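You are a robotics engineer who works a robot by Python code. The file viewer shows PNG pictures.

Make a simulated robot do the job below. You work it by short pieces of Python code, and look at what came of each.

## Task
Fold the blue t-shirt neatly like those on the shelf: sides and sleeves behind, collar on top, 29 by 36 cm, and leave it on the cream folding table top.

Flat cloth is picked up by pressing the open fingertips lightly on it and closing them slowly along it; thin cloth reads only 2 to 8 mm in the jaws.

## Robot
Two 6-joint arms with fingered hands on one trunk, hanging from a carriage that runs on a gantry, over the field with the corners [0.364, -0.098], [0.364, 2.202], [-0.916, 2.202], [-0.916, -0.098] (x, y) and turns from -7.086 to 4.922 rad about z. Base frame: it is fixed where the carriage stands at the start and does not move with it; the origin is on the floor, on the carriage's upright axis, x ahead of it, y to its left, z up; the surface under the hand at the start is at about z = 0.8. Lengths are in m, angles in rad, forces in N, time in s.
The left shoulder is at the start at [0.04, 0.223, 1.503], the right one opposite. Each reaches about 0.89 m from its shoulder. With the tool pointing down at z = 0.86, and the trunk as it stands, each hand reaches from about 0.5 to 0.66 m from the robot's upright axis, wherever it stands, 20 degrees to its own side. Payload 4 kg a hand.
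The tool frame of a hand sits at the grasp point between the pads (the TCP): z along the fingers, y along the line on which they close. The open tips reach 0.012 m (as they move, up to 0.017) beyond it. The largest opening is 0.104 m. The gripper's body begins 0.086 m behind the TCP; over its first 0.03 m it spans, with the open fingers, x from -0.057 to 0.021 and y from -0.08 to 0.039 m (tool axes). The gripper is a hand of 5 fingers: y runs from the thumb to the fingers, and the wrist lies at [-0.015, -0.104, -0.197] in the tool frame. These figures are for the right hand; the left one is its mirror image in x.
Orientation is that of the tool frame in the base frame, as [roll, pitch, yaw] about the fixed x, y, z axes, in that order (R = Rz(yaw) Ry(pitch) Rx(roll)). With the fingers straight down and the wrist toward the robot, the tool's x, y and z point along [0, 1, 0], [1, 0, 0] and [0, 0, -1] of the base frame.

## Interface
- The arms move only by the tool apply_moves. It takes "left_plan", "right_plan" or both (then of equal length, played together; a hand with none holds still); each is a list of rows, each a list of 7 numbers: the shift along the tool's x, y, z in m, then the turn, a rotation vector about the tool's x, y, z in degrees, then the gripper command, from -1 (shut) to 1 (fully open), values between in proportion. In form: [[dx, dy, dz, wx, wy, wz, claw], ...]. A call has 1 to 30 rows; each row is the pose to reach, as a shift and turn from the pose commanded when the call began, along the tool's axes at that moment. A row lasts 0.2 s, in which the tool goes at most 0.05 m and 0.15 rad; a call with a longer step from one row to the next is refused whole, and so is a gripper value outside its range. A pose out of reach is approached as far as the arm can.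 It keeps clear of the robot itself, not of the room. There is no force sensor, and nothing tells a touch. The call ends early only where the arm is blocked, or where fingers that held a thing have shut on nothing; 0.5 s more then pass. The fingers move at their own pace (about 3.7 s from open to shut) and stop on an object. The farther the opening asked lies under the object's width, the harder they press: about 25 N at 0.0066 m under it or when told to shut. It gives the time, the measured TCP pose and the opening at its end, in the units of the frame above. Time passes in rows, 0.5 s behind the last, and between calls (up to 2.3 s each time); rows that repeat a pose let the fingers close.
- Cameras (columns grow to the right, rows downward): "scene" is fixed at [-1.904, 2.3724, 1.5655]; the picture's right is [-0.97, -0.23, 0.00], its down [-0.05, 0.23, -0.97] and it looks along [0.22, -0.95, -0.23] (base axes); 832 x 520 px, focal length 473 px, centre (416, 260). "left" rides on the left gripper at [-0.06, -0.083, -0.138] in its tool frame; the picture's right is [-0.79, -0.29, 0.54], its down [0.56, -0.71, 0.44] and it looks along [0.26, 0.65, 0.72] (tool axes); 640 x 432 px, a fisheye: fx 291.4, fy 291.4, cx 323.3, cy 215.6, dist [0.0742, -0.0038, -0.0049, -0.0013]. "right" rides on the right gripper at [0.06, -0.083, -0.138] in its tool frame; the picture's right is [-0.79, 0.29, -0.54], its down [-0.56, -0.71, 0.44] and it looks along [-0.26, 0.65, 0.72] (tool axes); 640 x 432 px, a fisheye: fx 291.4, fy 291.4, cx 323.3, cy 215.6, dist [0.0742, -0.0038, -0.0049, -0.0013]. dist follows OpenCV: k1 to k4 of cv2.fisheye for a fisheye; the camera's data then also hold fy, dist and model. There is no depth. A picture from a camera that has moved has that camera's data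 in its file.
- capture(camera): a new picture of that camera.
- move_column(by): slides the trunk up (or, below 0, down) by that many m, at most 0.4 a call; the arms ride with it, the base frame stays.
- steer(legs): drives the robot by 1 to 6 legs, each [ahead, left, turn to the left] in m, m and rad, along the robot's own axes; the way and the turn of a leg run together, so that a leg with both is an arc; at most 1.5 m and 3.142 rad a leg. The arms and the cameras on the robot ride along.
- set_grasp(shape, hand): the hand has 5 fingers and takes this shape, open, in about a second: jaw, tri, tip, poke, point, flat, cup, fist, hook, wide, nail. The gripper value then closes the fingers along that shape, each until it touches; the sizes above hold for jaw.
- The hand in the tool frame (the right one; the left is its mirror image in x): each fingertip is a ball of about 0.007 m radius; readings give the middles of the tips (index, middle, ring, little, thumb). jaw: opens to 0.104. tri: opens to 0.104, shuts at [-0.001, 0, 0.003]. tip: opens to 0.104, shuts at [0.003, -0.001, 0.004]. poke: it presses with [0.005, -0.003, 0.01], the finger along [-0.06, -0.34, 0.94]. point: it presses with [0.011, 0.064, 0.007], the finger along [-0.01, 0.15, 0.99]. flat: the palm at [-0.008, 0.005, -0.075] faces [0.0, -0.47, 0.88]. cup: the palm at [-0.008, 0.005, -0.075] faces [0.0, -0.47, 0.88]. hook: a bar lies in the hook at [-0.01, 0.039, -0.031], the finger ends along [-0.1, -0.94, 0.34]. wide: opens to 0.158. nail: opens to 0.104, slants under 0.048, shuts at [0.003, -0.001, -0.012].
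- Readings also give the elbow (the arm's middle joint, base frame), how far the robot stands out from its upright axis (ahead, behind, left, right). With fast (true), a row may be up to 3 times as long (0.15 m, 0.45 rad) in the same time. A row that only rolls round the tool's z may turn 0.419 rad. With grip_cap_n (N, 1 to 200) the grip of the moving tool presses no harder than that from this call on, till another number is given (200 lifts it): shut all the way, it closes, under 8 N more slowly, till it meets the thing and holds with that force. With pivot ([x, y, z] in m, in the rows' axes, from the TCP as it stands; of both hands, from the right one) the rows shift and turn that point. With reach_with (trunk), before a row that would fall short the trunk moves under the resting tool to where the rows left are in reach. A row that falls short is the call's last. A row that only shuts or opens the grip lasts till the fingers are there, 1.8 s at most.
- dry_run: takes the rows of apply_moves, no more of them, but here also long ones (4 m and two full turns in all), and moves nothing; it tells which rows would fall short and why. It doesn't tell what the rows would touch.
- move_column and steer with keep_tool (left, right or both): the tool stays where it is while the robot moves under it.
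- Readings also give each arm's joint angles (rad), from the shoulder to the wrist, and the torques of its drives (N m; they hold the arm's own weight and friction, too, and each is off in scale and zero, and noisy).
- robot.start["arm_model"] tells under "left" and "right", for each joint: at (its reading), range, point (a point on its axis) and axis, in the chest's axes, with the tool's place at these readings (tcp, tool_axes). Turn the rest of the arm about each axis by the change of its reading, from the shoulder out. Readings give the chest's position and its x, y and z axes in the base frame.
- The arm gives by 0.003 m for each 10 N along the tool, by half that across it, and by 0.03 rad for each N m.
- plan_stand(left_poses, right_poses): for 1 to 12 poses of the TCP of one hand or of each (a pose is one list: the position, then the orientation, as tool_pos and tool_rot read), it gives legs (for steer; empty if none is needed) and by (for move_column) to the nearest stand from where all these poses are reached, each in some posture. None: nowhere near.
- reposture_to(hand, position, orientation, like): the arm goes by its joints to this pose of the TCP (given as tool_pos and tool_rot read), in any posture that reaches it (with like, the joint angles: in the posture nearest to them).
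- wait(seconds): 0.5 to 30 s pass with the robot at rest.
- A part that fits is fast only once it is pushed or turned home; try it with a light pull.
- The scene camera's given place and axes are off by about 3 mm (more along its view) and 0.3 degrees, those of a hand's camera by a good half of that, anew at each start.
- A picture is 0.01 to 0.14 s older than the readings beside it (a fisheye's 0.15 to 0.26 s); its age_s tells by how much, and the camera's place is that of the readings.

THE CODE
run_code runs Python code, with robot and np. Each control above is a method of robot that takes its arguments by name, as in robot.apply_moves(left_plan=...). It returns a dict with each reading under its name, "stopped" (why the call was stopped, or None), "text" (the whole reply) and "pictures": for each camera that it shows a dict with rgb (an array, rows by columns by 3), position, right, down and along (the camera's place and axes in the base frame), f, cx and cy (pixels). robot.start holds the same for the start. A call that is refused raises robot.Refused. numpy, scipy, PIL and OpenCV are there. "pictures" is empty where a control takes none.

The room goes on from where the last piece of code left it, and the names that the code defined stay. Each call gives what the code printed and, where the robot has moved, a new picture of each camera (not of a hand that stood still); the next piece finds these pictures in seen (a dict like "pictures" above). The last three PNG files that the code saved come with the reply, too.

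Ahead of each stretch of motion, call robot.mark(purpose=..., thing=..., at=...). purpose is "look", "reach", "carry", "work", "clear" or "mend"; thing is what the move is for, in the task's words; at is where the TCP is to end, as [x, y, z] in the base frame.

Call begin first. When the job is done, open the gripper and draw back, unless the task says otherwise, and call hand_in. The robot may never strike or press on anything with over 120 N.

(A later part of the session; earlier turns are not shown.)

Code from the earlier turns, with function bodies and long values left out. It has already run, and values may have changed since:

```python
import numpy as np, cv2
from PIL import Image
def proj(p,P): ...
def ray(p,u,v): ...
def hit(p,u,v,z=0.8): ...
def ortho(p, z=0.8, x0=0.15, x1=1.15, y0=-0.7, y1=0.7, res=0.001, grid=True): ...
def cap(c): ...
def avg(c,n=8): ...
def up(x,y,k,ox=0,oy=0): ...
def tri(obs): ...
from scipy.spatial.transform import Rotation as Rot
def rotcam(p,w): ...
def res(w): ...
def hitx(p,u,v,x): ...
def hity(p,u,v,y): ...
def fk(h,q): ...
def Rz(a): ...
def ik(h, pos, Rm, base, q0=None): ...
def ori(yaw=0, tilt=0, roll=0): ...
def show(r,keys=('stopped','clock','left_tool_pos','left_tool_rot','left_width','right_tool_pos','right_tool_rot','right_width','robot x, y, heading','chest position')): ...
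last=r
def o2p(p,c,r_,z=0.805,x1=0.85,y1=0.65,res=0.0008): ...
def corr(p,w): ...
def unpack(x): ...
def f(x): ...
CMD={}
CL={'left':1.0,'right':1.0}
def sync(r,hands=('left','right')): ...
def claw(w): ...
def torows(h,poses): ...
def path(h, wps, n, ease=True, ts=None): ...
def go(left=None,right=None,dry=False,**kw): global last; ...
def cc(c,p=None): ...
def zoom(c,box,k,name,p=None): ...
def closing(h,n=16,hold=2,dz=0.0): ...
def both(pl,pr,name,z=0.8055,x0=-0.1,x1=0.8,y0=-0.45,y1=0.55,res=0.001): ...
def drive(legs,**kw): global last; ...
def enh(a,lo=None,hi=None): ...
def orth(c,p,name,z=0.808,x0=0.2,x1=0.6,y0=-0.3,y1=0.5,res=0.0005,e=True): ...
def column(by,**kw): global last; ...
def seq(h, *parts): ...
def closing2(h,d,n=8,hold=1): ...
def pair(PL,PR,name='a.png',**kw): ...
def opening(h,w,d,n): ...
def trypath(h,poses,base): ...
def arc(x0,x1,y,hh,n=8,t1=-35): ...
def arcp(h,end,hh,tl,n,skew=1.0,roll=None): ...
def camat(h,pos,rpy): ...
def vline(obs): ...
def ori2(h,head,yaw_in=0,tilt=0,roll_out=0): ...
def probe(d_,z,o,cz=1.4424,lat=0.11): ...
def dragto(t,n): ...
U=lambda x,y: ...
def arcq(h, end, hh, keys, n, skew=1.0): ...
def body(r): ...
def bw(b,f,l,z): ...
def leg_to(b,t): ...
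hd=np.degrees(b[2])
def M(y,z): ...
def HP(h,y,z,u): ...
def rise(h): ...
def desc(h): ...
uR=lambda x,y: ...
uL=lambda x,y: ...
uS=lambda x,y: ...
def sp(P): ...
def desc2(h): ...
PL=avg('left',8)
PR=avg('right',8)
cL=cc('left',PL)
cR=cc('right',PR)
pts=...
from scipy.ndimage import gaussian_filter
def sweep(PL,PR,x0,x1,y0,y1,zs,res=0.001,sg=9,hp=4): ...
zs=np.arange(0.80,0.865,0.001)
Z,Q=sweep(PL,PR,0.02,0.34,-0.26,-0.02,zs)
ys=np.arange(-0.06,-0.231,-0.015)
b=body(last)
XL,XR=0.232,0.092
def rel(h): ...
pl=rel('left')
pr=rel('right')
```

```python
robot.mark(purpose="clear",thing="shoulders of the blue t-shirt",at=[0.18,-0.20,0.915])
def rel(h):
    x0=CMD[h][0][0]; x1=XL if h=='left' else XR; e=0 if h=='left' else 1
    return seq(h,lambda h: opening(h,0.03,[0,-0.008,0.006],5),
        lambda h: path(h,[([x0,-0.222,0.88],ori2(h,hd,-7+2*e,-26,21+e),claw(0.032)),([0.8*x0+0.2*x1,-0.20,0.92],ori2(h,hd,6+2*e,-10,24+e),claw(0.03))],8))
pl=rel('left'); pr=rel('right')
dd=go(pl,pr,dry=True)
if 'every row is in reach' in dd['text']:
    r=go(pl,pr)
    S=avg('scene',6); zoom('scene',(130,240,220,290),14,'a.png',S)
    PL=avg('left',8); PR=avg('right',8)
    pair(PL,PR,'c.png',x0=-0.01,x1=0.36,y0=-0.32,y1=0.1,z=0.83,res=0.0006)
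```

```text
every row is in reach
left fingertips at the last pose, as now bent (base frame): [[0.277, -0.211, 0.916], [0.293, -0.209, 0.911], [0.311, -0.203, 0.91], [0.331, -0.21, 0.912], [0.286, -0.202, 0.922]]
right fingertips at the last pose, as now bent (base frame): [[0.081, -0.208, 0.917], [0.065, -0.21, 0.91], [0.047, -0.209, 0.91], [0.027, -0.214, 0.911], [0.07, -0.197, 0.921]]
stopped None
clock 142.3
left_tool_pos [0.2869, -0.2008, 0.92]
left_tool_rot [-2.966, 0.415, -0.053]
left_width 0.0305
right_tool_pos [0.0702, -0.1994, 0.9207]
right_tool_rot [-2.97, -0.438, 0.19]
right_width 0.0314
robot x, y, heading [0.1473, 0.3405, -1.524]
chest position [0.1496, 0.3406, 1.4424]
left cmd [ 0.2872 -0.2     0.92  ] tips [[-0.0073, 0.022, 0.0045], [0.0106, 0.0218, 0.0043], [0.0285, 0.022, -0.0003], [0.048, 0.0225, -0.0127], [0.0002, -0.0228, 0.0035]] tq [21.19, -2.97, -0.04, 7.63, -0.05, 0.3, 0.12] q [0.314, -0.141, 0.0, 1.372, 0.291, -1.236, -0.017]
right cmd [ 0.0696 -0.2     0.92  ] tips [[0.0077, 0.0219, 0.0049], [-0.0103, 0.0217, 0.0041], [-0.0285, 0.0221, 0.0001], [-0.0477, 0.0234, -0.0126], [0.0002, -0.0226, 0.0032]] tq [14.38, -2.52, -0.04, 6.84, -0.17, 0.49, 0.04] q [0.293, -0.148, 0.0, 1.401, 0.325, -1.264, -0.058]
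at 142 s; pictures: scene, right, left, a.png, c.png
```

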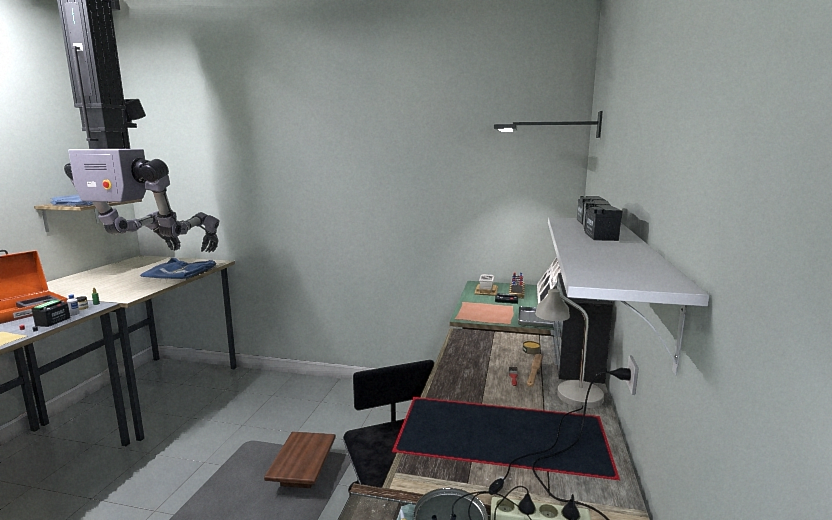

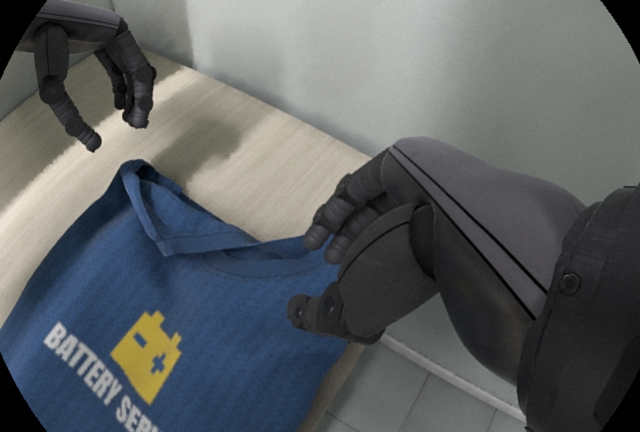

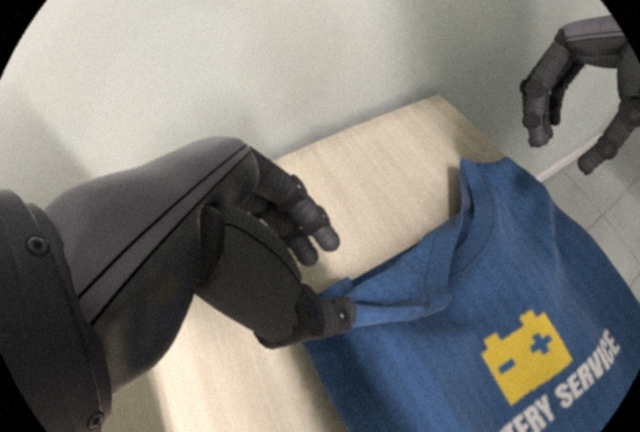

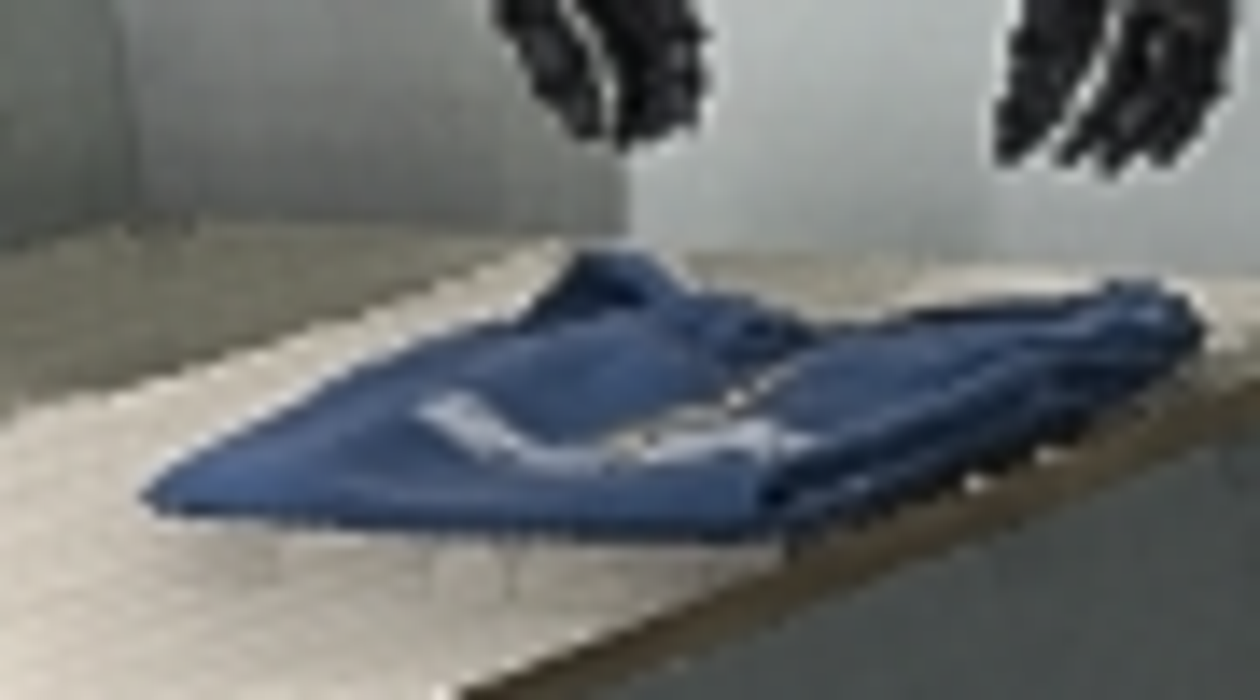

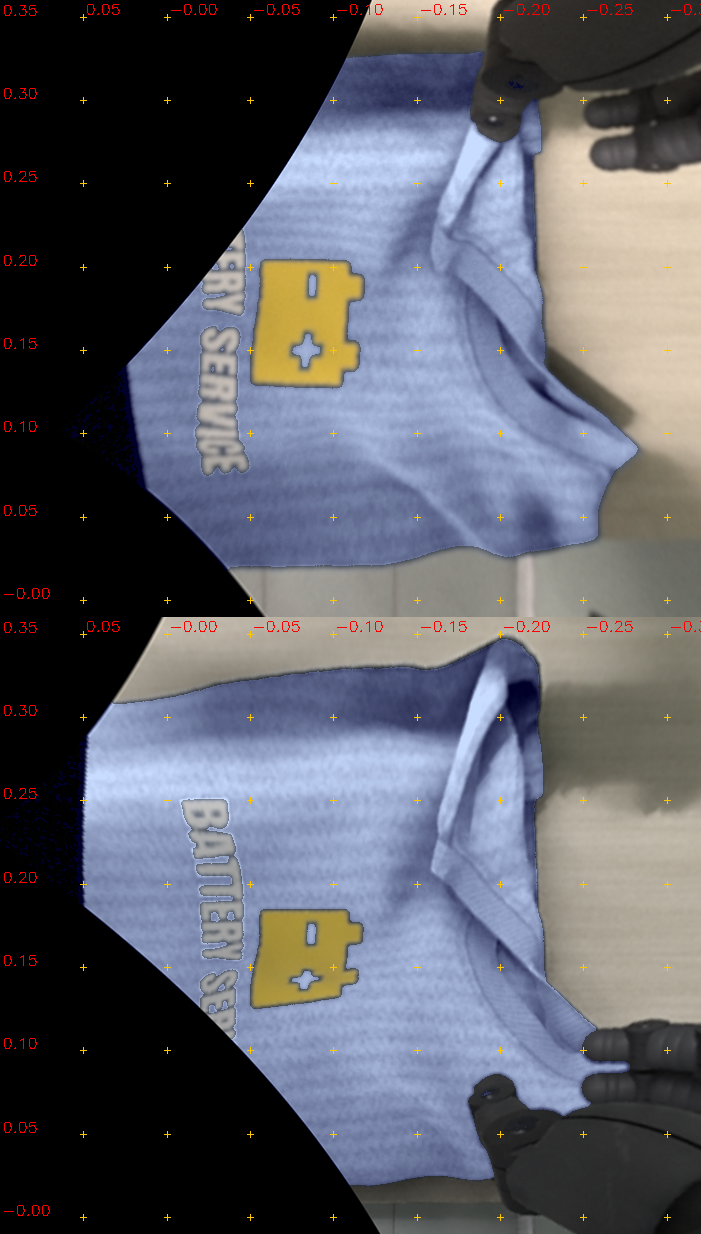

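```python
Image.fromarray(enh(np.array(Image.fromarray(PR['rgb']).crop((70,130,330,330)).resize((1300,1000),Image.BICUBIC)))).save('a.png')
Image.fromarray(enh(np.array(Image.fromarray(PL['rgb']).crop((290,140,570,380)).resize((1400,1200),Image.BICUBIC)))).save('b.png')
Z,Q=sweep(PL,PR,0.02,0.34,-0.30,-0.02,zs)
ys=np.arange(-0.09,-0.281,-0.015); print('     ',' '.join('%7.3f'%y for y in ys))
for x in np.arange(0.315,0.04,-0.015):
    print('%.3f'%x,' '.join('%4d/%2d'%((Z[int((0.34-x)/0.001),int((-0.02-y)/0.001)]-0.8)*1000+0.5,Q[int((0.34-x)/0.001),int((-0.02-y)/0.001)]*100) for y in ys))
```

```text
-0.090  -0.105  -0.120  -0.135  -0.150  -0.165  -0.180  -0.195  -0.210  -0.225  -0.240  -0.255  -0.270
0.315   36/17    0/33    2/24   36/38   34/41   34/52   32/42   53/12   42/22   40/19   59/36   32/40   29/34
0.300   39/17    0/34   34/44   31/58   28/52   25/53   33/42   56/35   56/36   60/33   30/26   29/30    6/28
0.285   26/20   37/32   34/45   28/47   26/51   55/34   56/22   56/25   45/30   53/33   51/24    0/36    4/34
0.270   37/44   38/65   39/73   39/68   39/56   49/46   52/62   45/45   42/52   54/45    0/56    0/62   33/35
0.255   36/46   38/57   38/63   38/64   38/59   46/61   48/66   45/71   35/72    8/81    2/84    1/57   33/61
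0.240   32/24    4/29    3/35    2/41   33/51   40/67   44/71   45/67   35/88   21/92    2/86    1/69    1/54
0.225   55/32   56/26   27/29   27/35   26/57   36/60   42/51   28/48   31/80   28/92   10/85    1/78    1/80
0.210   27/47   12/35    9/35   25/49   26/48   34/56   33/35   24/53   23/73   22/89   11/89    1/79    1/79
0.195    9/89    9/82   10/65   12/65   11/37   29/38   27/60   24/68   23/83   23/84   19/82    1/80    1/83
0.180    9/92   10/83   12/75   13/54   25/32   30/36   26/72   26/78   24/70   23/79   19/86    1/83    1/85
0.165   11/70   13/70   51/56   52/37    0/27   30/43   27/63   28/67   31/62   27/73   18/89    1/80    1/81
0.150   21/55   23/63   24/52    4/40   34/39   32/44   30/58   64/41   35/46   16/42   16/81   15/76    1/52
0.135   31/57   33/69   35/61   36/58   35/68   35/63   32/55   31/52   36/23   43/25   15/55   13/74   13/63
0.120   31/68   33/56   35/56   23/60    8/59    6/53   31/37   31/64   29/53   24/56   21/43   17/33   14/33
0.105   64/47   64/45    8/41   33/54   32/43    5/35    4/34   30/42   29/54   26/31   19/49   19/51   57/27
0.090   54/47   44/51   55/41   31/44   30/41   38/30   25/26   26/26   27/54   26/57   44/39   18/34   59/20
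0.075   32/43   32/57   32/38   33/34   34/43   34/27   10/17   27/22   26/27   26/36   43/24   19/20   47/23
0.060   19/21   20/48   21/45   62/32   34/30   33/29   46/14   26/25   42/26   32/36   19/39   19/36   47/30
0.045   40/19   61/22   54/24   33/26   31/32   30/35   44/23   39/32   43/35   53/39   52/55   49/40   48/15
at 142 s; pictures: a.png, b.png
```

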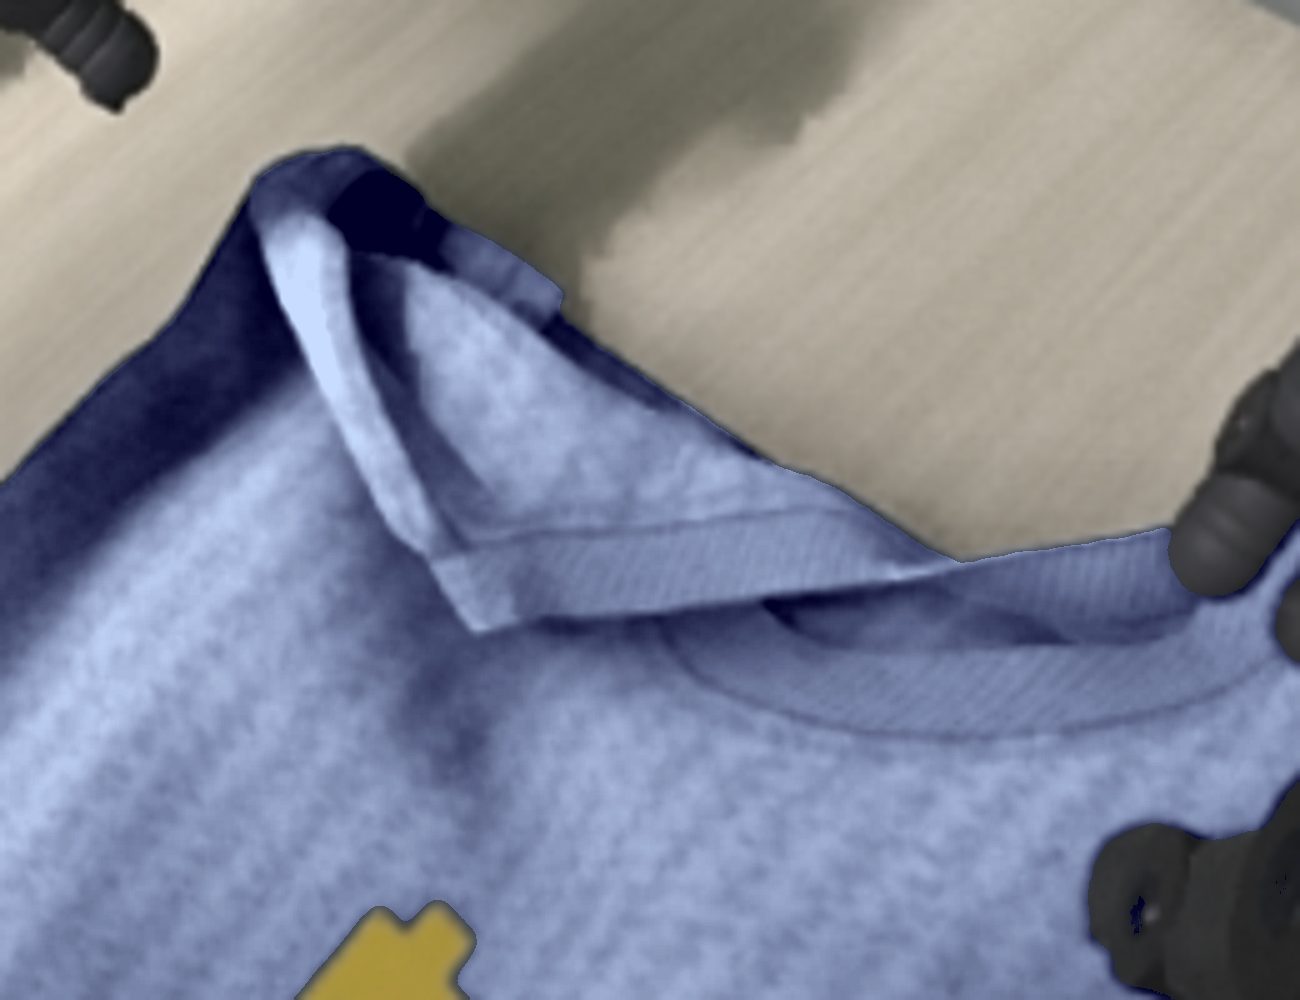

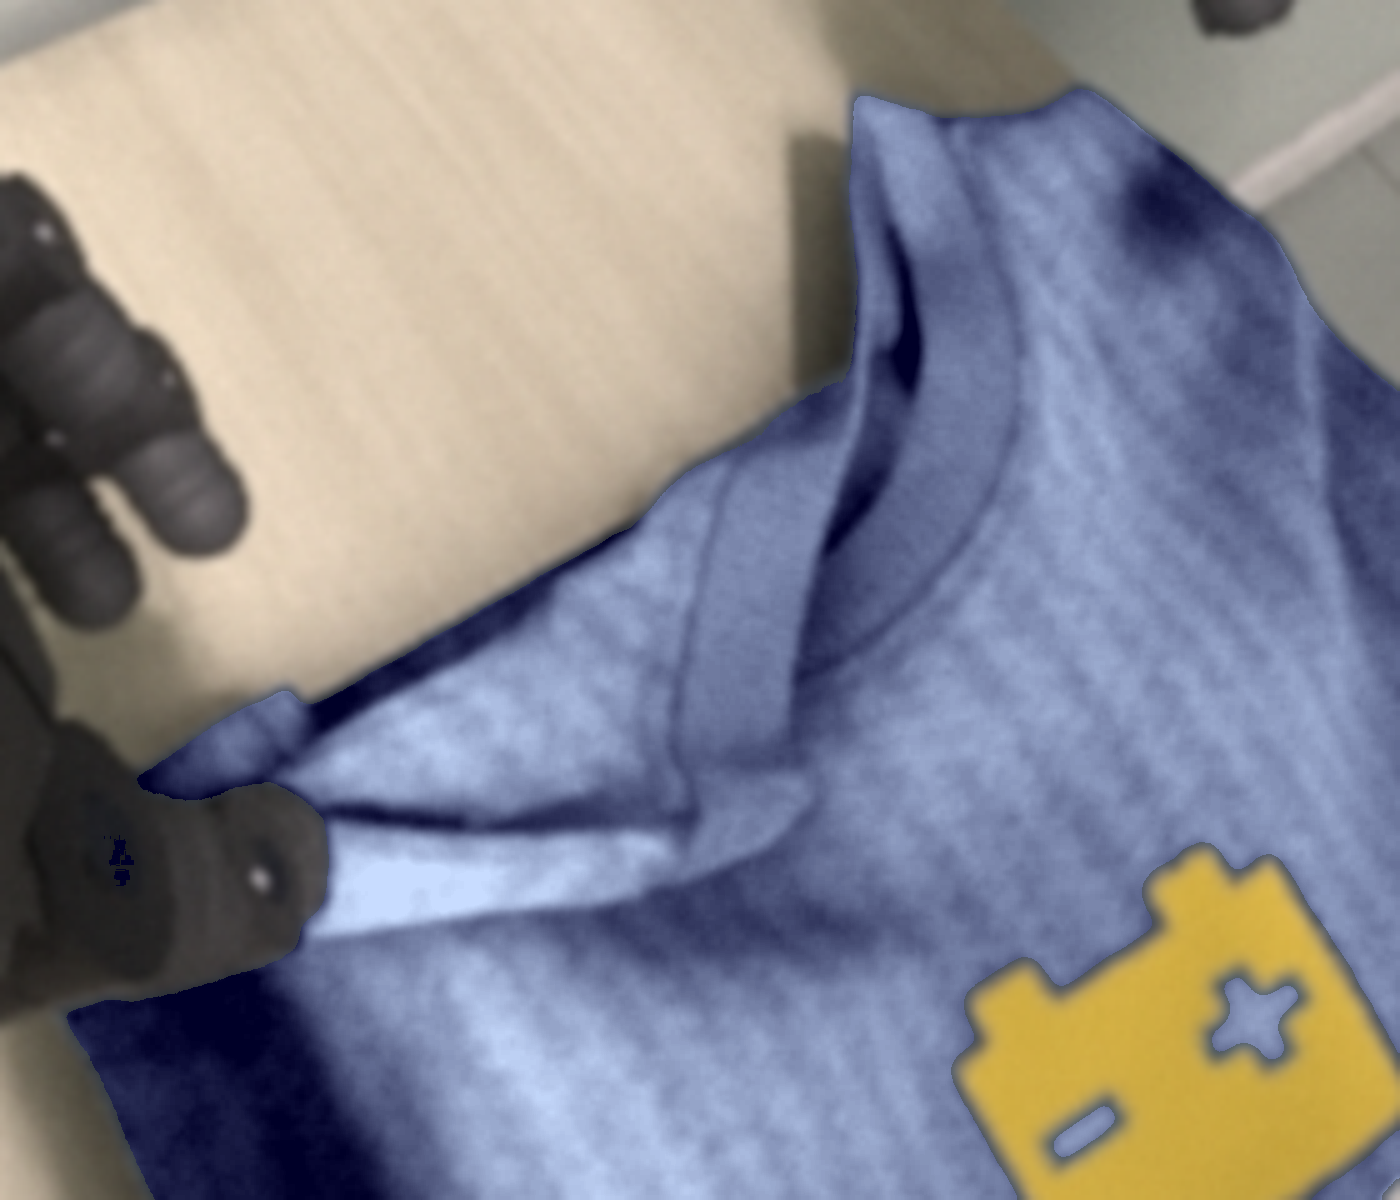

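```python
b=body(last)
O=lambda y,t,r: ori2('left',hd,y,t,r)
def stroke(h):
    a=lambda h: path(h,[([0.262,-0.15,0.915],O(24,12,20),claw(0.02)),([0.238,-0.112,0.875],O(35,27,14),claw(0.013)),([0.234,-0.128,0.842],O(35,28,13),claw(0.013)),
        ([0.234,-0.16,0.837],O(34,28,13),claw(0.013)),([0.236,-0.215,0.836],O(31,28,14),claw(0.013)),([0.240,-0.268,0.833],O(27,27,16),claw(0.013)),([0.243,-0.283,0.86],O(26,22,17),claw(0.013))],28,ts=[0.17,0.34,0.45,0.55,0.72,0.89,1.0])
    return seq(h,a)
pl=stroke('left')
o=trypath('left',[(p,R) for p,R,c in pl],[*b,1.4424])
tips=np.array([[-0.0065,0.013,0.004],[0.010,0.013,0.004],[0.027,0.014,0],[0.046,0.015,-0.012],[0,-0.014,0.003]])
for (e,q,P),(p,R,c) in zip(o,pl): print(p.round(3),round(e,4),q[[1,3]].round(2),P[5].round(3),((tips@R.T+p)[:,2]-0.007).round(3))
dd=go(pl,None,dry=True)
```

```text
[ 0.284 -0.194  0.92 ] 0.0 [-0.14  1.42] [ 0.389 -0.126  1.105] [0.91  0.904 0.9   0.903 0.912]
[ 0.281 -0.187  0.92 ] 0.0 [-0.15  1.47] [ 0.388 -0.112  1.102] [0.911 0.904 0.901 0.904 0.911]
[ 0.277 -0.179  0.919] 0.0 [-0.16  1.52] [ 0.386 -0.097  1.097] [0.911 0.904 0.901 0.905 0.91 ]
[ 0.273 -0.171  0.918] 0.0 [-0.16  1.56] [ 0.385 -0.081  1.09 ] [0.911 0.904 0.902 0.905 0.908]
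[ 0.268 -0.161  0.917] 0.0 [-0.17  1.61] [ 0.383 -0.064  1.083] [0.91  0.904 0.902 0.906 0.906]
[ 0.263 -0.152  0.915] 0.0 [-0.17  1.65] [ 0.382 -0.047  1.073] [0.909 0.904 0.902 0.906 0.903]
[ 0.258 -0.142  0.912] 0.0 [-0.17  1.68] [ 0.38  -0.03   1.063] [0.907 0.901 0.9   0.904 0.899]
[ 0.251 -0.131  0.904] 0.0 [-0.17  1.69] [ 0.377 -0.013  1.047] [0.899 0.894 0.893 0.898 0.89 ]
[ 0.244 -0.12   0.893] 0.0 [-0.16  1.68] [0.374 0.004 1.027] [0.889 0.884 0.883 0.889 0.878]
[ 0.239 -0.113  0.88 ] 0.0 [-0.14  1.64] [0.373 0.016 1.005] [0.877 0.873 0.872 0.878 0.865]
[ 0.237 -0.113  0.867] 0.0 [-0.13  1.59] [0.372 0.018 0.988] [0.864 0.86  0.86  0.866 0.851]
[ 0.235 -0.12   0.851] 0.0 [-0.12  1.5 ] [0.37  0.013 0.971] [0.848 0.844 0.844 0.851 0.835]
[ 0.234 -0.129  0.842] 0.0 [-0.11  1.44] [0.368 0.005 0.96 ] [0.839 0.835 0.835 0.841 0.826]
[ 0.234 -0.142  0.839] 0.0 [-0.11  1.38] [ 0.367 -0.007  0.957] [0.836 0.832 0.832 0.838 0.823]
[ 0.234 -0.159  0.837] 0.0 [-0.11  1.32] [ 0.366 -0.022  0.956] [0.834 0.83  0.83  0.837 0.821]
[ 0.234 -0.173  0.837] 0.0 [-0.11  1.27] [ 0.365 -0.036  0.955] [0.834 0.83  0.83  0.836 0.821]
[ 0.235 -0.188  0.836] 0.0 [-0.11  1.21] [ 0.364 -0.049  0.955] [0.833 0.83  0.83  0.836 0.82 ]
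[ 0.235 -0.202  0.836] 0.0 [-0.11  1.16] [ 0.363 -0.061  0.954] [0.833 0.829 0.829 0.835 0.82 ]
[ 0.236 -0.215  0.836] 0.0 [-0.1  1.1] [ 0.363 -0.073  0.954] [0.833 0.829 0.829 0.835 0.82 ]
[ 0.237 -0.229  0.835] 0.0 [-0.1   1.03] [ 0.362 -0.086  0.953] [0.832 0.828 0.828 0.834 0.819]
[ 0.238 -0.243  0.834] 0.0 [-0.1   0.95] [ 0.361 -0.099  0.953] [0.831 0.827 0.827 0.832 0.819]
[ 0.239 -0.255  0.834] 0.0 [-0.09  0.87] [ 0.361 -0.11   0.952] [0.831 0.826 0.826 0.831 0.818]
[ 0.24  -0.265  0.833] 0.0 [-0.09  0.8 ] [ 0.36  -0.119  0.952] [0.83  0.826 0.825 0.83  0.817]
[ 0.24  -0.271  0.834] 0.0 [-0.09  0.76] [ 0.36  -0.126  0.955] [0.831 0.826 0.825 0.831 0.818]
[ 0.241 -0.276  0.839] 0.0 [-0.1   0.77] [ 0.361 -0.134  0.964] [0.835 0.831 0.83  0.835 0.824]
[ 0.242 -0.279  0.846] 0.0 [-0.11  0.8 ] [ 0.361 -0.14   0.974] [0.843 0.838 0.837 0.842 0.831]
[ 0.242 -0.282  0.854] 0.0 [-0.11  0.84] [ 0.362 -0.145  0.985] [0.85  0.845 0.844 0.849 0.839]
[ 0.243 -0.283  0.86 ] 0.0 [-0.12  0.87] [ 0.362 -0.148  0.993] [0.856 0.851 0.85  0.856 0.845]
every row is in reach
left fingertips at the last pose, as now bent (base frame): [[0.229, -0.301, 0.866], [0.244, -0.307, 0.861], [0.262, -0.313, 0.86], [0.284, -0.319, 0.865], [0.248, -0.263, 0.849]]
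at 142 s; pictures: scene
```

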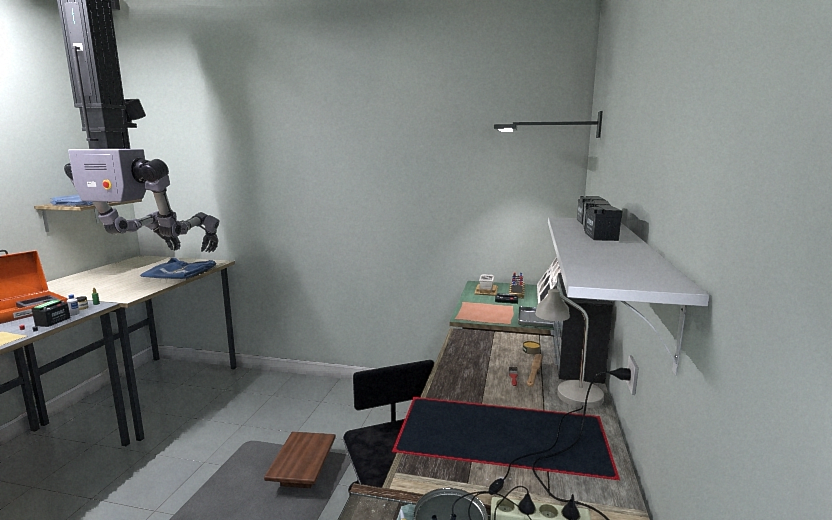

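```python
robot.mark(purpose="work",thing="collar of the blue t-shirt: smooth the turned-back shoulder forward",at=[0.243,-0.283,0.875])
pl=path('left',[([0.262,-0.15,0.915],O(24,11,21),-0.95),([0.238,-0.116,0.877],O(36,24,14),-1),([0.233,-0.130,0.843],O(36,25,13),-1),
        ([0.233,-0.16,0.837],O(35,25,13),-1),([0.235,-0.212,0.841],O(32,25,14),-1),([0.240,-0.268,0.835],O(27,23,16),-1),([0.246,-0.283,0.875],O(25,17,18),-1)],27,ts=[0.18,0.35,0.46,0.55,0.71,0.87,1.0])
dd=go(pl,None,dry=True)
if 'every row is in reach' in dd['text']:
    r=go(pl,None)
    S=avg('scene',6); zoom('scene',(130,240,220,290),14,'a.png',S)
    PL=avg('left',8); PR=avg('right',8)
    pair(PL,PR,'c.png',x0=-0.01,x1=0.36,y0=-0.34,y1=0.1,z=0.825,res=0.0006)
```

```text
every row is in reach
left fingertips at the last pose, as now bent (base frame): [[0.232, -0.301, 0.879], [0.247, -0.307, 0.874], [0.264, -0.313, 0.872], [0.286, -0.319, 0.877], [0.251, -0.262, 0.866]]
stopped None
clock 148.1
left_tool_pos [0.2459, -0.2834, 0.8753]
left_tool_rot [2.847, 0.317, -0.389]
left_width 0.0
right_tool_pos [0.0696, -0.1995, 0.9204]
right_tool_rot [-2.968, -0.438, 0.189]
right_width 0.0314
robot x, y, heading [0.1473, 0.3405, -1.524]
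chest position [0.1496, 0.3406, 1.4424]
left cmd [ 0.246 -0.283  0.875] tips [[-0.0052, 0.0063, 0.0043], [0.01, 0.004, 0.004], [0.0262, 0.004, 0.0006], [0.0441, 0.0044, -0.0127], [0.0002, -0.0036, 0.0012]] tq [23.33, -3.36, -0.17, 7.34, 0.22, 0.4, 0.05] q [0.463, -0.134, 0.0, 0.925, 0.689, -0.67, -0.654]
right cmd [ 0.0696 -0.2     0.92  ] tips [[0.0077, 0.0219, 0.0049], [-0.0103, 0.0217, 0.0041], [-0.0285, 0.0221, 0.0001], [-0.0477, 0.0234, -0.0126], [0.0002, -0.0226, 0.0032]] tq [14.04, -2.85, -0.3, 6.68, -0.26, 0.45, 0.06] q [0.295, -0.147, 0.0, 1.4, 0.326, -1.264, -0.058]
at 148 s; pictures: scene, left, a.png, c.png
```

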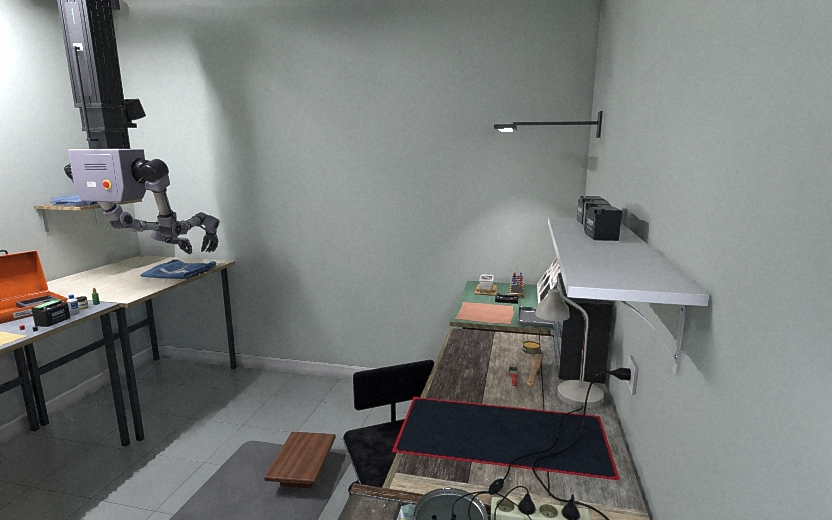

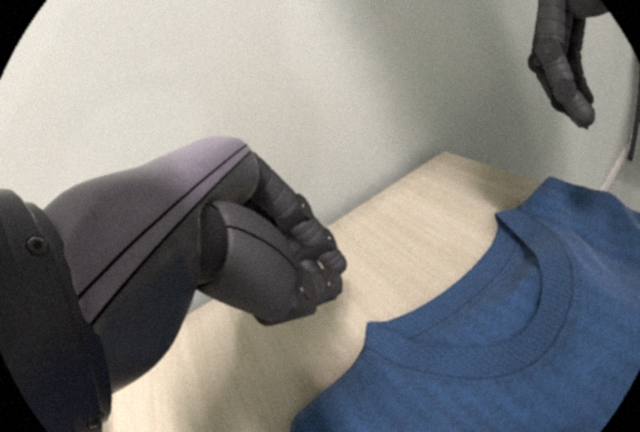

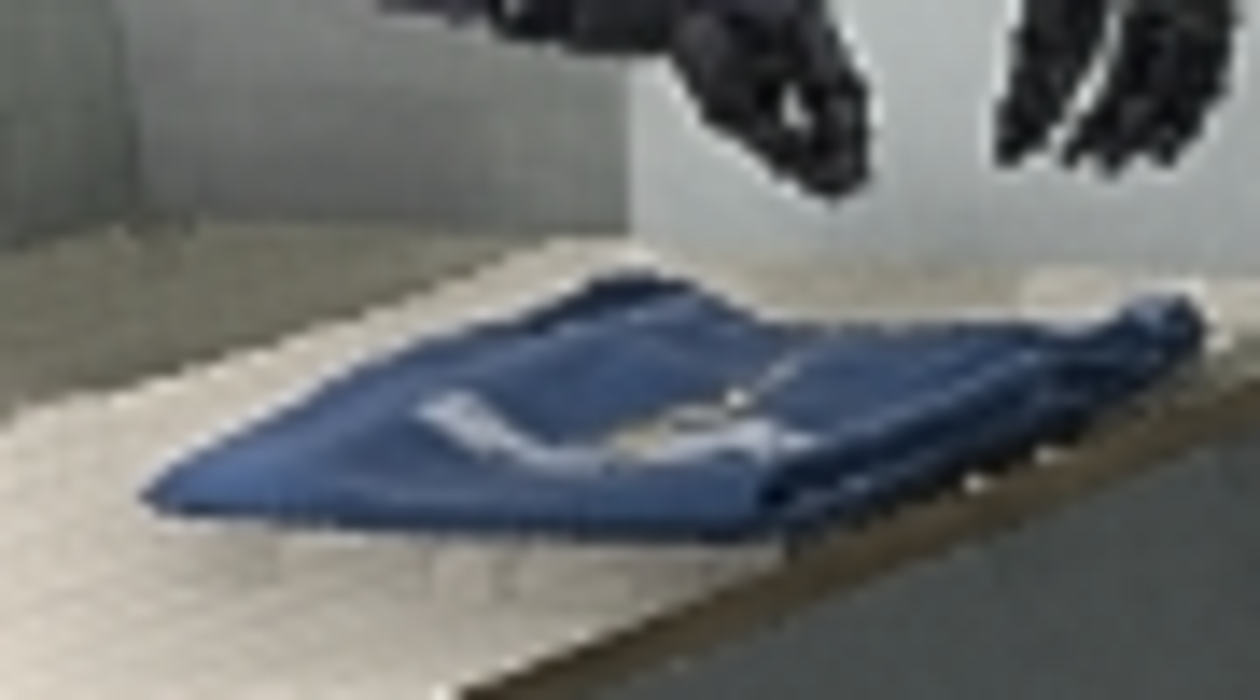

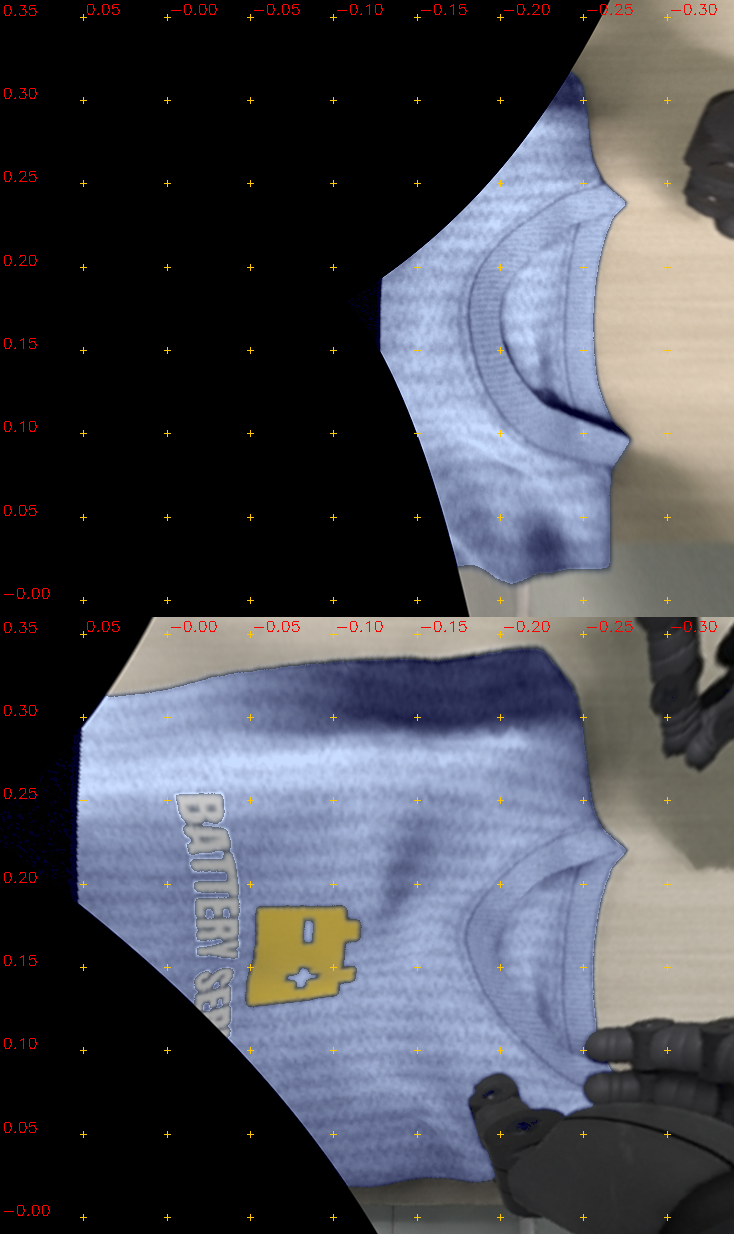

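```python
cS=cc('scene',S); uS=lambda x,y: up(x,y,14,130,240)
print('far shoulder top',hitx(cS,*uS(630,272),0.315).round(3),'far mid',hitx(cS,*uS(400,355),0.31).round(3),'near shoulder',hitx(cS,*uS(1170,296),0.035).round(3),'near mid',hitx(cS,*uS(1020,355),0.035).round(3),'near fold top',hitx(cS,*uS(760,462),0.025).round(3))
cL=cc('left',PL); cR=cc('right',PR)
print(cL['position'],cR['position'])
Z,Q=sweep(PL,PR,0.02,0.34,-0.30,-0.10,zs)
ys=np.arange(-0.15,-0.281,-0.015); print('     ',' '.join('%7.3f'%y for y in ys))
for x in np.arange(0.315,0.04,-0.015):
    print('%.3f'%x,' '.join('%4d/%2d'%((Z[int((0.34-x)/0.001),int((-0.10-y)/0.001)]-0.8)*1000+0.5,Q[int((0.34-x)/0.001),int((-0.10-y)/0.001)]*100) for y in ys))
Image.fromarray(PR['rgb']).resize((1280,864),Image.BICUBIC).save('a.png')
zoom('scene',(30,185,110,215),14,'b.png',S)
```

```text
far shoulder top [ 0.315 -0.218  0.844] far mid [ 0.31  -0.066  0.841] near shoulder [ 0.035 -0.228  0.846] near mid [ 0.035 -0.122  0.844] near fold top [0.025 0.059 0.842]
[ 0.26887782 -0.16544418  0.99572447] [ 0.04701812 -0.14335033  1.08444168]
       -0.150  -0.165  -0.180  -0.195  -0.210  -0.225  -0.240  -0.255  -0.270
0.315   61/ 0   64/ 0   61/ 1   53/ 3   26/12   20/24   16/22    3/34    2/51
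0.300   59/ 0   64/ 0   64/ 3   61/13   34/26   28/28   21/18    4/41    8/38
0.285   64/ 0   64/ 3   64/10   48/22   40/26   33/28   23/34    2/42    0/51
0.270   27/ 0   64/ 5   64/25   55/28   48/17   37/32    0/30   13/40    0/57
0.255   30/ 1   29/ 4   24/11   60/26    0/19    0/45   13/46   11/35    0/61
0.240   32/ 9   31/ 7   29/15   30/23   15/32   13/55   12/60   10/39    0/46
0.225   27/29   38/15   39/24   12/36   13/57   13/58   11/43    8/65    8/73
0.210    3/30    0/33   11/42   11/63   12/60   12/52   11/54    9/63   10/85
0.195    5/49   58/41   13/33   12/47   11/41   11/51   10/45   13/72   13/88
0.180    9/26   49/26   19/34   15/37   11/43   11/48   20/55   18/85   16/90
0.165   60/32   60/26   19/35   15/33   14/50   13/43   31/57   20/87   20/89
0.150   37/27   22/30   22/22   56/16   16/33   15/32   38/53   29/82   29/78
0.135   38/22   37/34   26/19   31/21   20/28    6/36    6/23   20/47   15/58
0.120    0/21   14/37   13/25   33/43   32/25    0/34    0/20   15/32   48/34
0.105    2/19    2/32   53/32   33/42   31/37    0/39   14/44   14/52   64/35
0.090   56/ 8    2/27    1/27   55/31   29/30   16/32   14/44   14/45   50/15
0.075   59/ 9    9/25   17/24   63/18   64/26   63/29   39/22   21/21    6/20
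0.060   15/24   16/32   43/21   41/19   42/31   63/38   12/37   22/25    6/19
0.045   20/18   25/23   42/48   41/42   44/33   51/39   51/63   51/39   50/ 6
at 148 s; pictures: a.png, b.png
```

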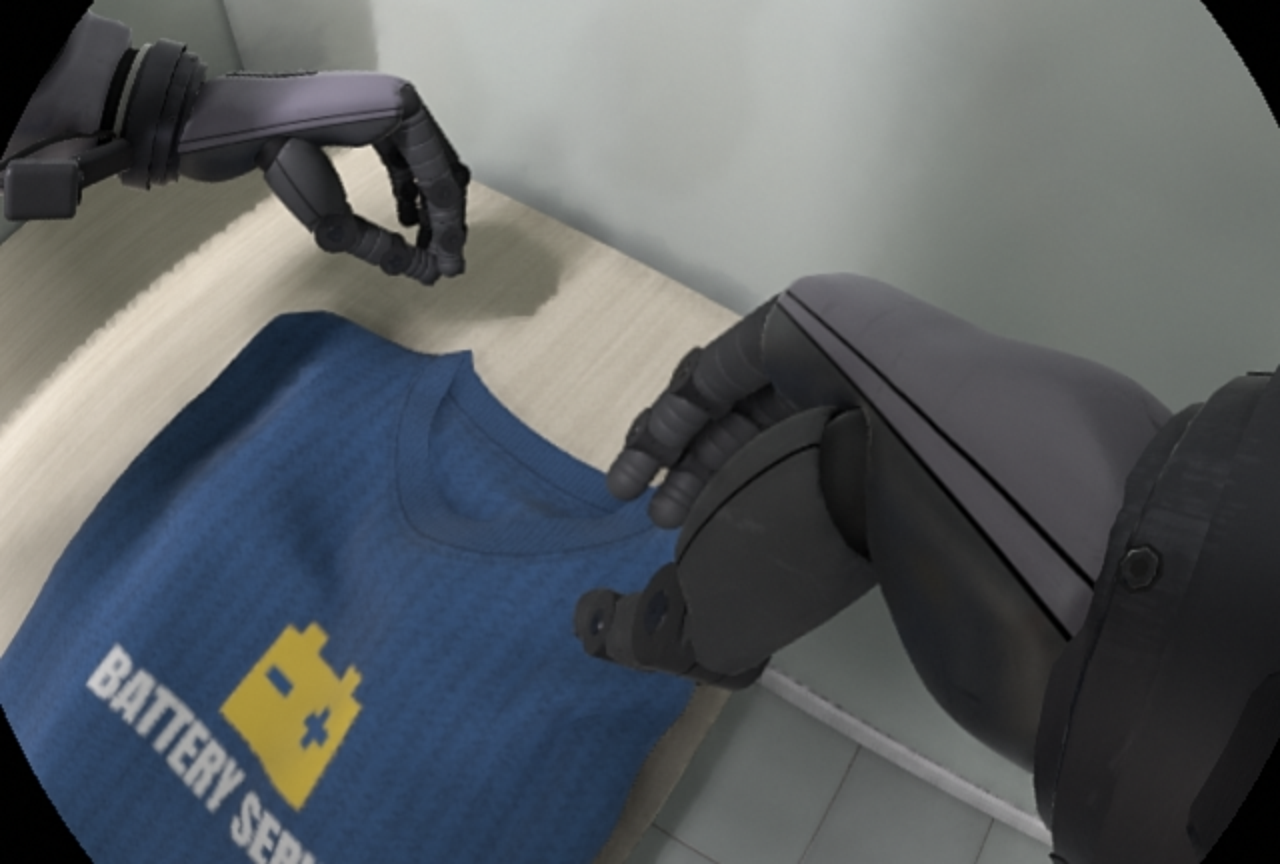

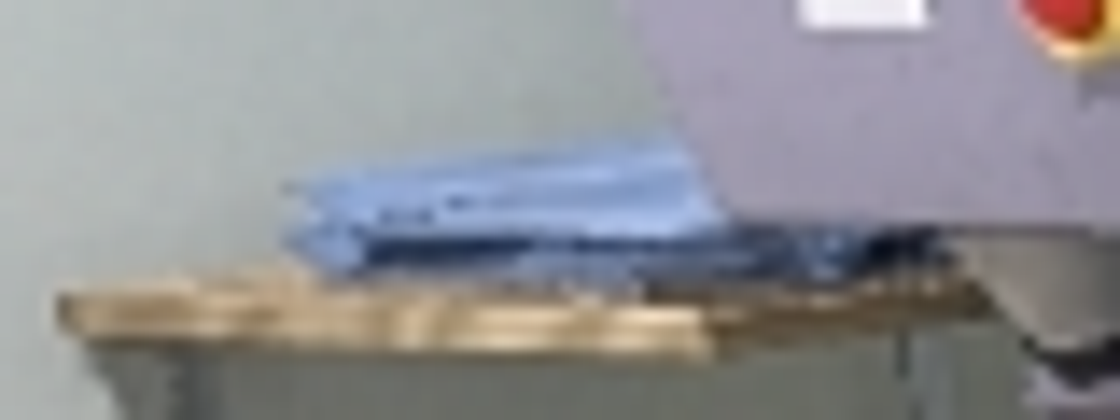

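```python
robot.mark(purpose="work",thing="blue t-shirt: pat the side folds flat",at=[0.175,-0.155,0.775])
try:
    r=robot.set_grasp(shape='flat',hand='both')
except robot.Refused as e:
    print(e)
    r=robot.set_grasp(shape='flat',hand='left'); r=robot.set_grasp(shape='flat',hand='right')
last=r; CL['left']=CL['right']=1.0
print(r['text'])
```

```text
no such shape or hand
clock: 149.9
left_tool_pos: [0.2461, -0.2833, 0.875]
left_tool_rot: [2.846, 0.315, -0.389]
left_width: 0.096
left_shape: flat
left_fingertips: [[-0.0149, 0.0969, -0.0236], [0.0103, 0.1052, -0.0185], [0.0348, 0.0973, -0.0244], [0.0584, 0.0739, -0.0343], [-0.0414, 0.0563, -0.0469]]
left_joint angles: [0.463, -0.134, 0.0, 0.923, 0.691, -0.668, -0.656]
left_joint torques: [23.79, -3.31, 0.25, 7.91, 0.23, 0.48, 0.06]
left_elbow: [0.336, 0.13, 1.151]
right_tool_pos: [0.0697, -0.1993, 0.9204]
right_tool_rot: [-2.968, -0.438, 0.189]
right_width: 0.096
right_shape: flat
right_fingertips: [[0.0148, 0.0916, -0.0204], [-0.0103, 0.1036, -0.0154], [-0.0352, 0.0952, -0.0204], [-0.0581, 0.069, -0.0303], [0.0459, 0.0531, -0.0454]]
right_joint angles: [0.295, -0.147, 0.0, 1.4, 0.326, -1.264, -0.058]
right_joint torques: [14.56, -2.71, -0.43, 6.88, -0.23, 0.59, 0.02]
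right_elbow: [-0.015, 0.165, 1.125]
trunk travel left (down, up): [-0.615, 0.185]
robot x, y, heading: [0.1473, 0.3405, -1.524]
stands out: [0.74, 0.09, 0.28, 0.29]
chest position: [0.1496, 0.3407, 1.4424]
chest axes: [[0.0446, -0.999, 0.0], [0.999, 0.0446, 0.0], [0.0, 0.0, 1.0]]
at 150 s; pictures: scene, right, left
```

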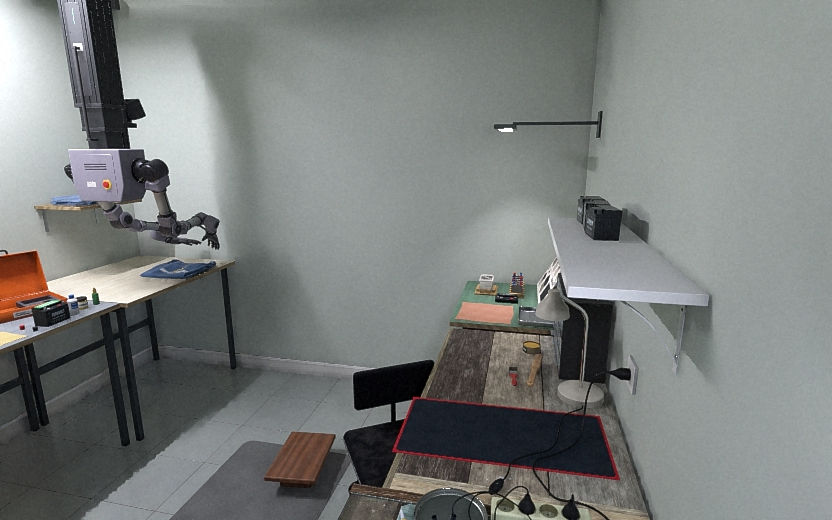

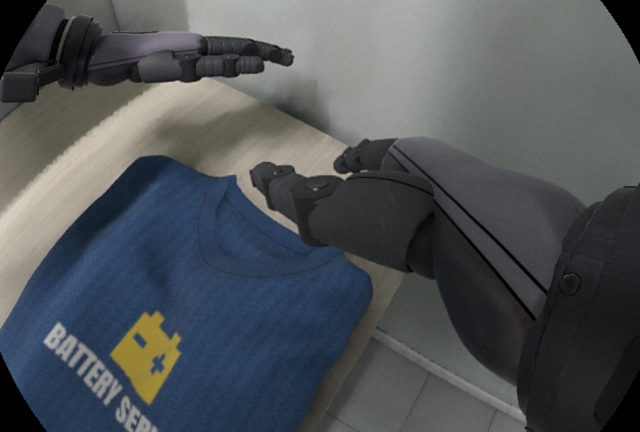

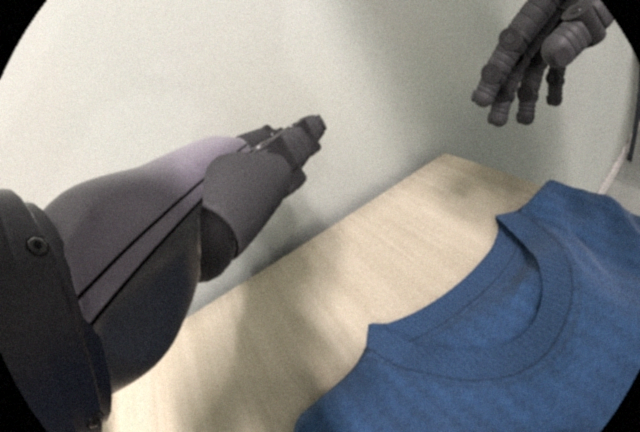

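```python
def flatpose(h,tip,yi,t,ro):
    R=ori2(h,hd,yi,t,ro); m=np.array([0.0103 if h=='left' else -0.0103,0.1052,-0.0185])
    return np.array(tip,float)+[0,0,0.007]-R@m,R
def tipsflat(h,p,R):
    T=np.array([[-0.0149,0.0969,-0.0236],[0.0103,0.1052,-0.0185],[0.0348,0.0973,-0.0244],[0.0584,0.0739,-0.0343],[-0.0414,0.0563,-0.0469],[-0.06,-0.083,-0.138]])
    if h=='right': T=T*[-1,1,1]
    return T@R.T+p
def pat1(h):
    if h=='left': x,y,z,yi,sg=0.276,-0.236,0.8145,21,1
    else: x,y,z,yi,sg=0.068,-0.244,0.816,21,-1
    F=lambda dx,dz,t=20: (*flatpose(h,[x+sg*dx,y,z+dz],yi,t,3),1.0)
    first=(*flatpose(h,[x-sg*0.015,y-0.04,0.90],yi,16,9),1.0) if h=='left' else (*flatpose(h,[x,y-0.02,0.89],yi-3,11,10),1.0)
    return seq(h,lambda h: path(h,[first,F(0.004,0.04),F(0,0)],14,ts=[0.38,0.68,1.0]),lambda h:[F(0,0)]*2,lambda h: path(h,[F(0,0.03,19),(*flatpose(h,[x,y+0.025,0.895],yi,16,5),1.0)],6))
pl=pat1('left'); pr=pat1('right')
b=body(last)
for h,ps in(('left',pl),('right',pr)):
    o=trypath(h,[(p,R) for p,R,c in ps],[*b,1.4424]); print([ (round(float(e),3),round(float(q[1]),2)) for e,q,P in o])
    print(tipsflat(h,*ps[14][:2]).round(3), o[14][2][5].round(3), o[14][1].round(2))
    print([round(float(tipsflat(h,*p[:2])[:5,2].min()-0.007),3) for p in ps])
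dd=go(pl,pr,dry=True)
```

```text
[(0.0, -0.15), (0.0, -0.16), (0.0, -0.17), (0.0, -0.18), (0.0, -0.19), (0.0, -0.2), (0.0, -0.18), (0.0, -0.16), (0.0, -0.15), (0.0, -0.14), (0.0, -0.13), (0.0, -0.13), (0.0, -0.13), (0.0, -0.13), (0.0, -0.13), (0.0, -0.13), (0.0, -0.14), (0.0, -0.15), (0.0, -0.17), (0.0, -0.18), (0.0, -0.19), (0.0, -0.2)]
[[ 0.255 -0.219  0.825]
 [ 0.276 -0.236  0.822]
 [ 0.302 -0.235  0.823]
 [ 0.333 -0.218  0.823]
 [ 0.245 -0.167  0.834]
 [ 0.279 -0.008  0.873]] [0.365 0.006 0.917] [ 0.04 -0.13  0.    1.16  0.77 -0.37 -1.  ]
[0.903, 0.903, 0.903, 0.902, 0.901, 0.898, 0.886, 0.869, 0.855, 0.843, 0.833, 0.825, 0.819, 0.815, 0.815, 0.815, 0.826, 0.843, 0.86, 0.875, 0.888, 0.895]
[(0.0, -0.15), (0.0, -0.16), (0.0, -0.16), (0.0, -0.17), (0.0, -0.17), (0.0, -0.17), (0.0, -0.16), (0.0, -0.14), (0.0, -0.13), (0.0, -0.12), (0.0, -0.11), (0.0, -0.11), (0.0, -0.11), (0.0, -0.11), (0.0, -0.11), (0.0, -0.11), (0.0, -0.12), (0.0, -0.13), (0.0, -0.15), (0.0, -0.16), (0.0, -0.17), (0.0, -0.18)]
[[ 0.087 -0.225  0.826]
 [ 0.068 -0.244  0.823]
 [ 0.042 -0.245  0.825]
 [ 0.01  -0.232  0.825]
 [ 0.092 -0.172  0.836]
 [ 0.042 -0.018  0.875]] [-0.045 -0.012  0.919] [ 0.03 -0.11  0.    1.18  0.79 -0.39 -1.01]
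[0.904, 0.902, 0.9, 0.897, 0.893, 0.887, 0.876, 0.865, 0.856, 0.844, 0.834, 0.826, 0.82, 0.816, 0.816, 0.816, 0.827, 0.844, 0.86, 0.876, 0.888, 0.895]
every row is in reach
left fingertips at the last pose, as now bent (base frame): [[0.255, -0.193, 0.907], [0.275, -0.211, 0.903], [0.302, -0.21, 0.903], [0.333, -0.193, 0.905], [0.246, -0.143, 0.92]]
right fingertips at the last pose, as now bent (base frame): [[0.086, -0.196, 0.902], [0.068, -0.217, 0.899], [0.042, -0.219, 0.898], [0.009, -0.203, 0.9], [0.095, -0.143, 0.918]]
at 150 s; pictures: scene
```

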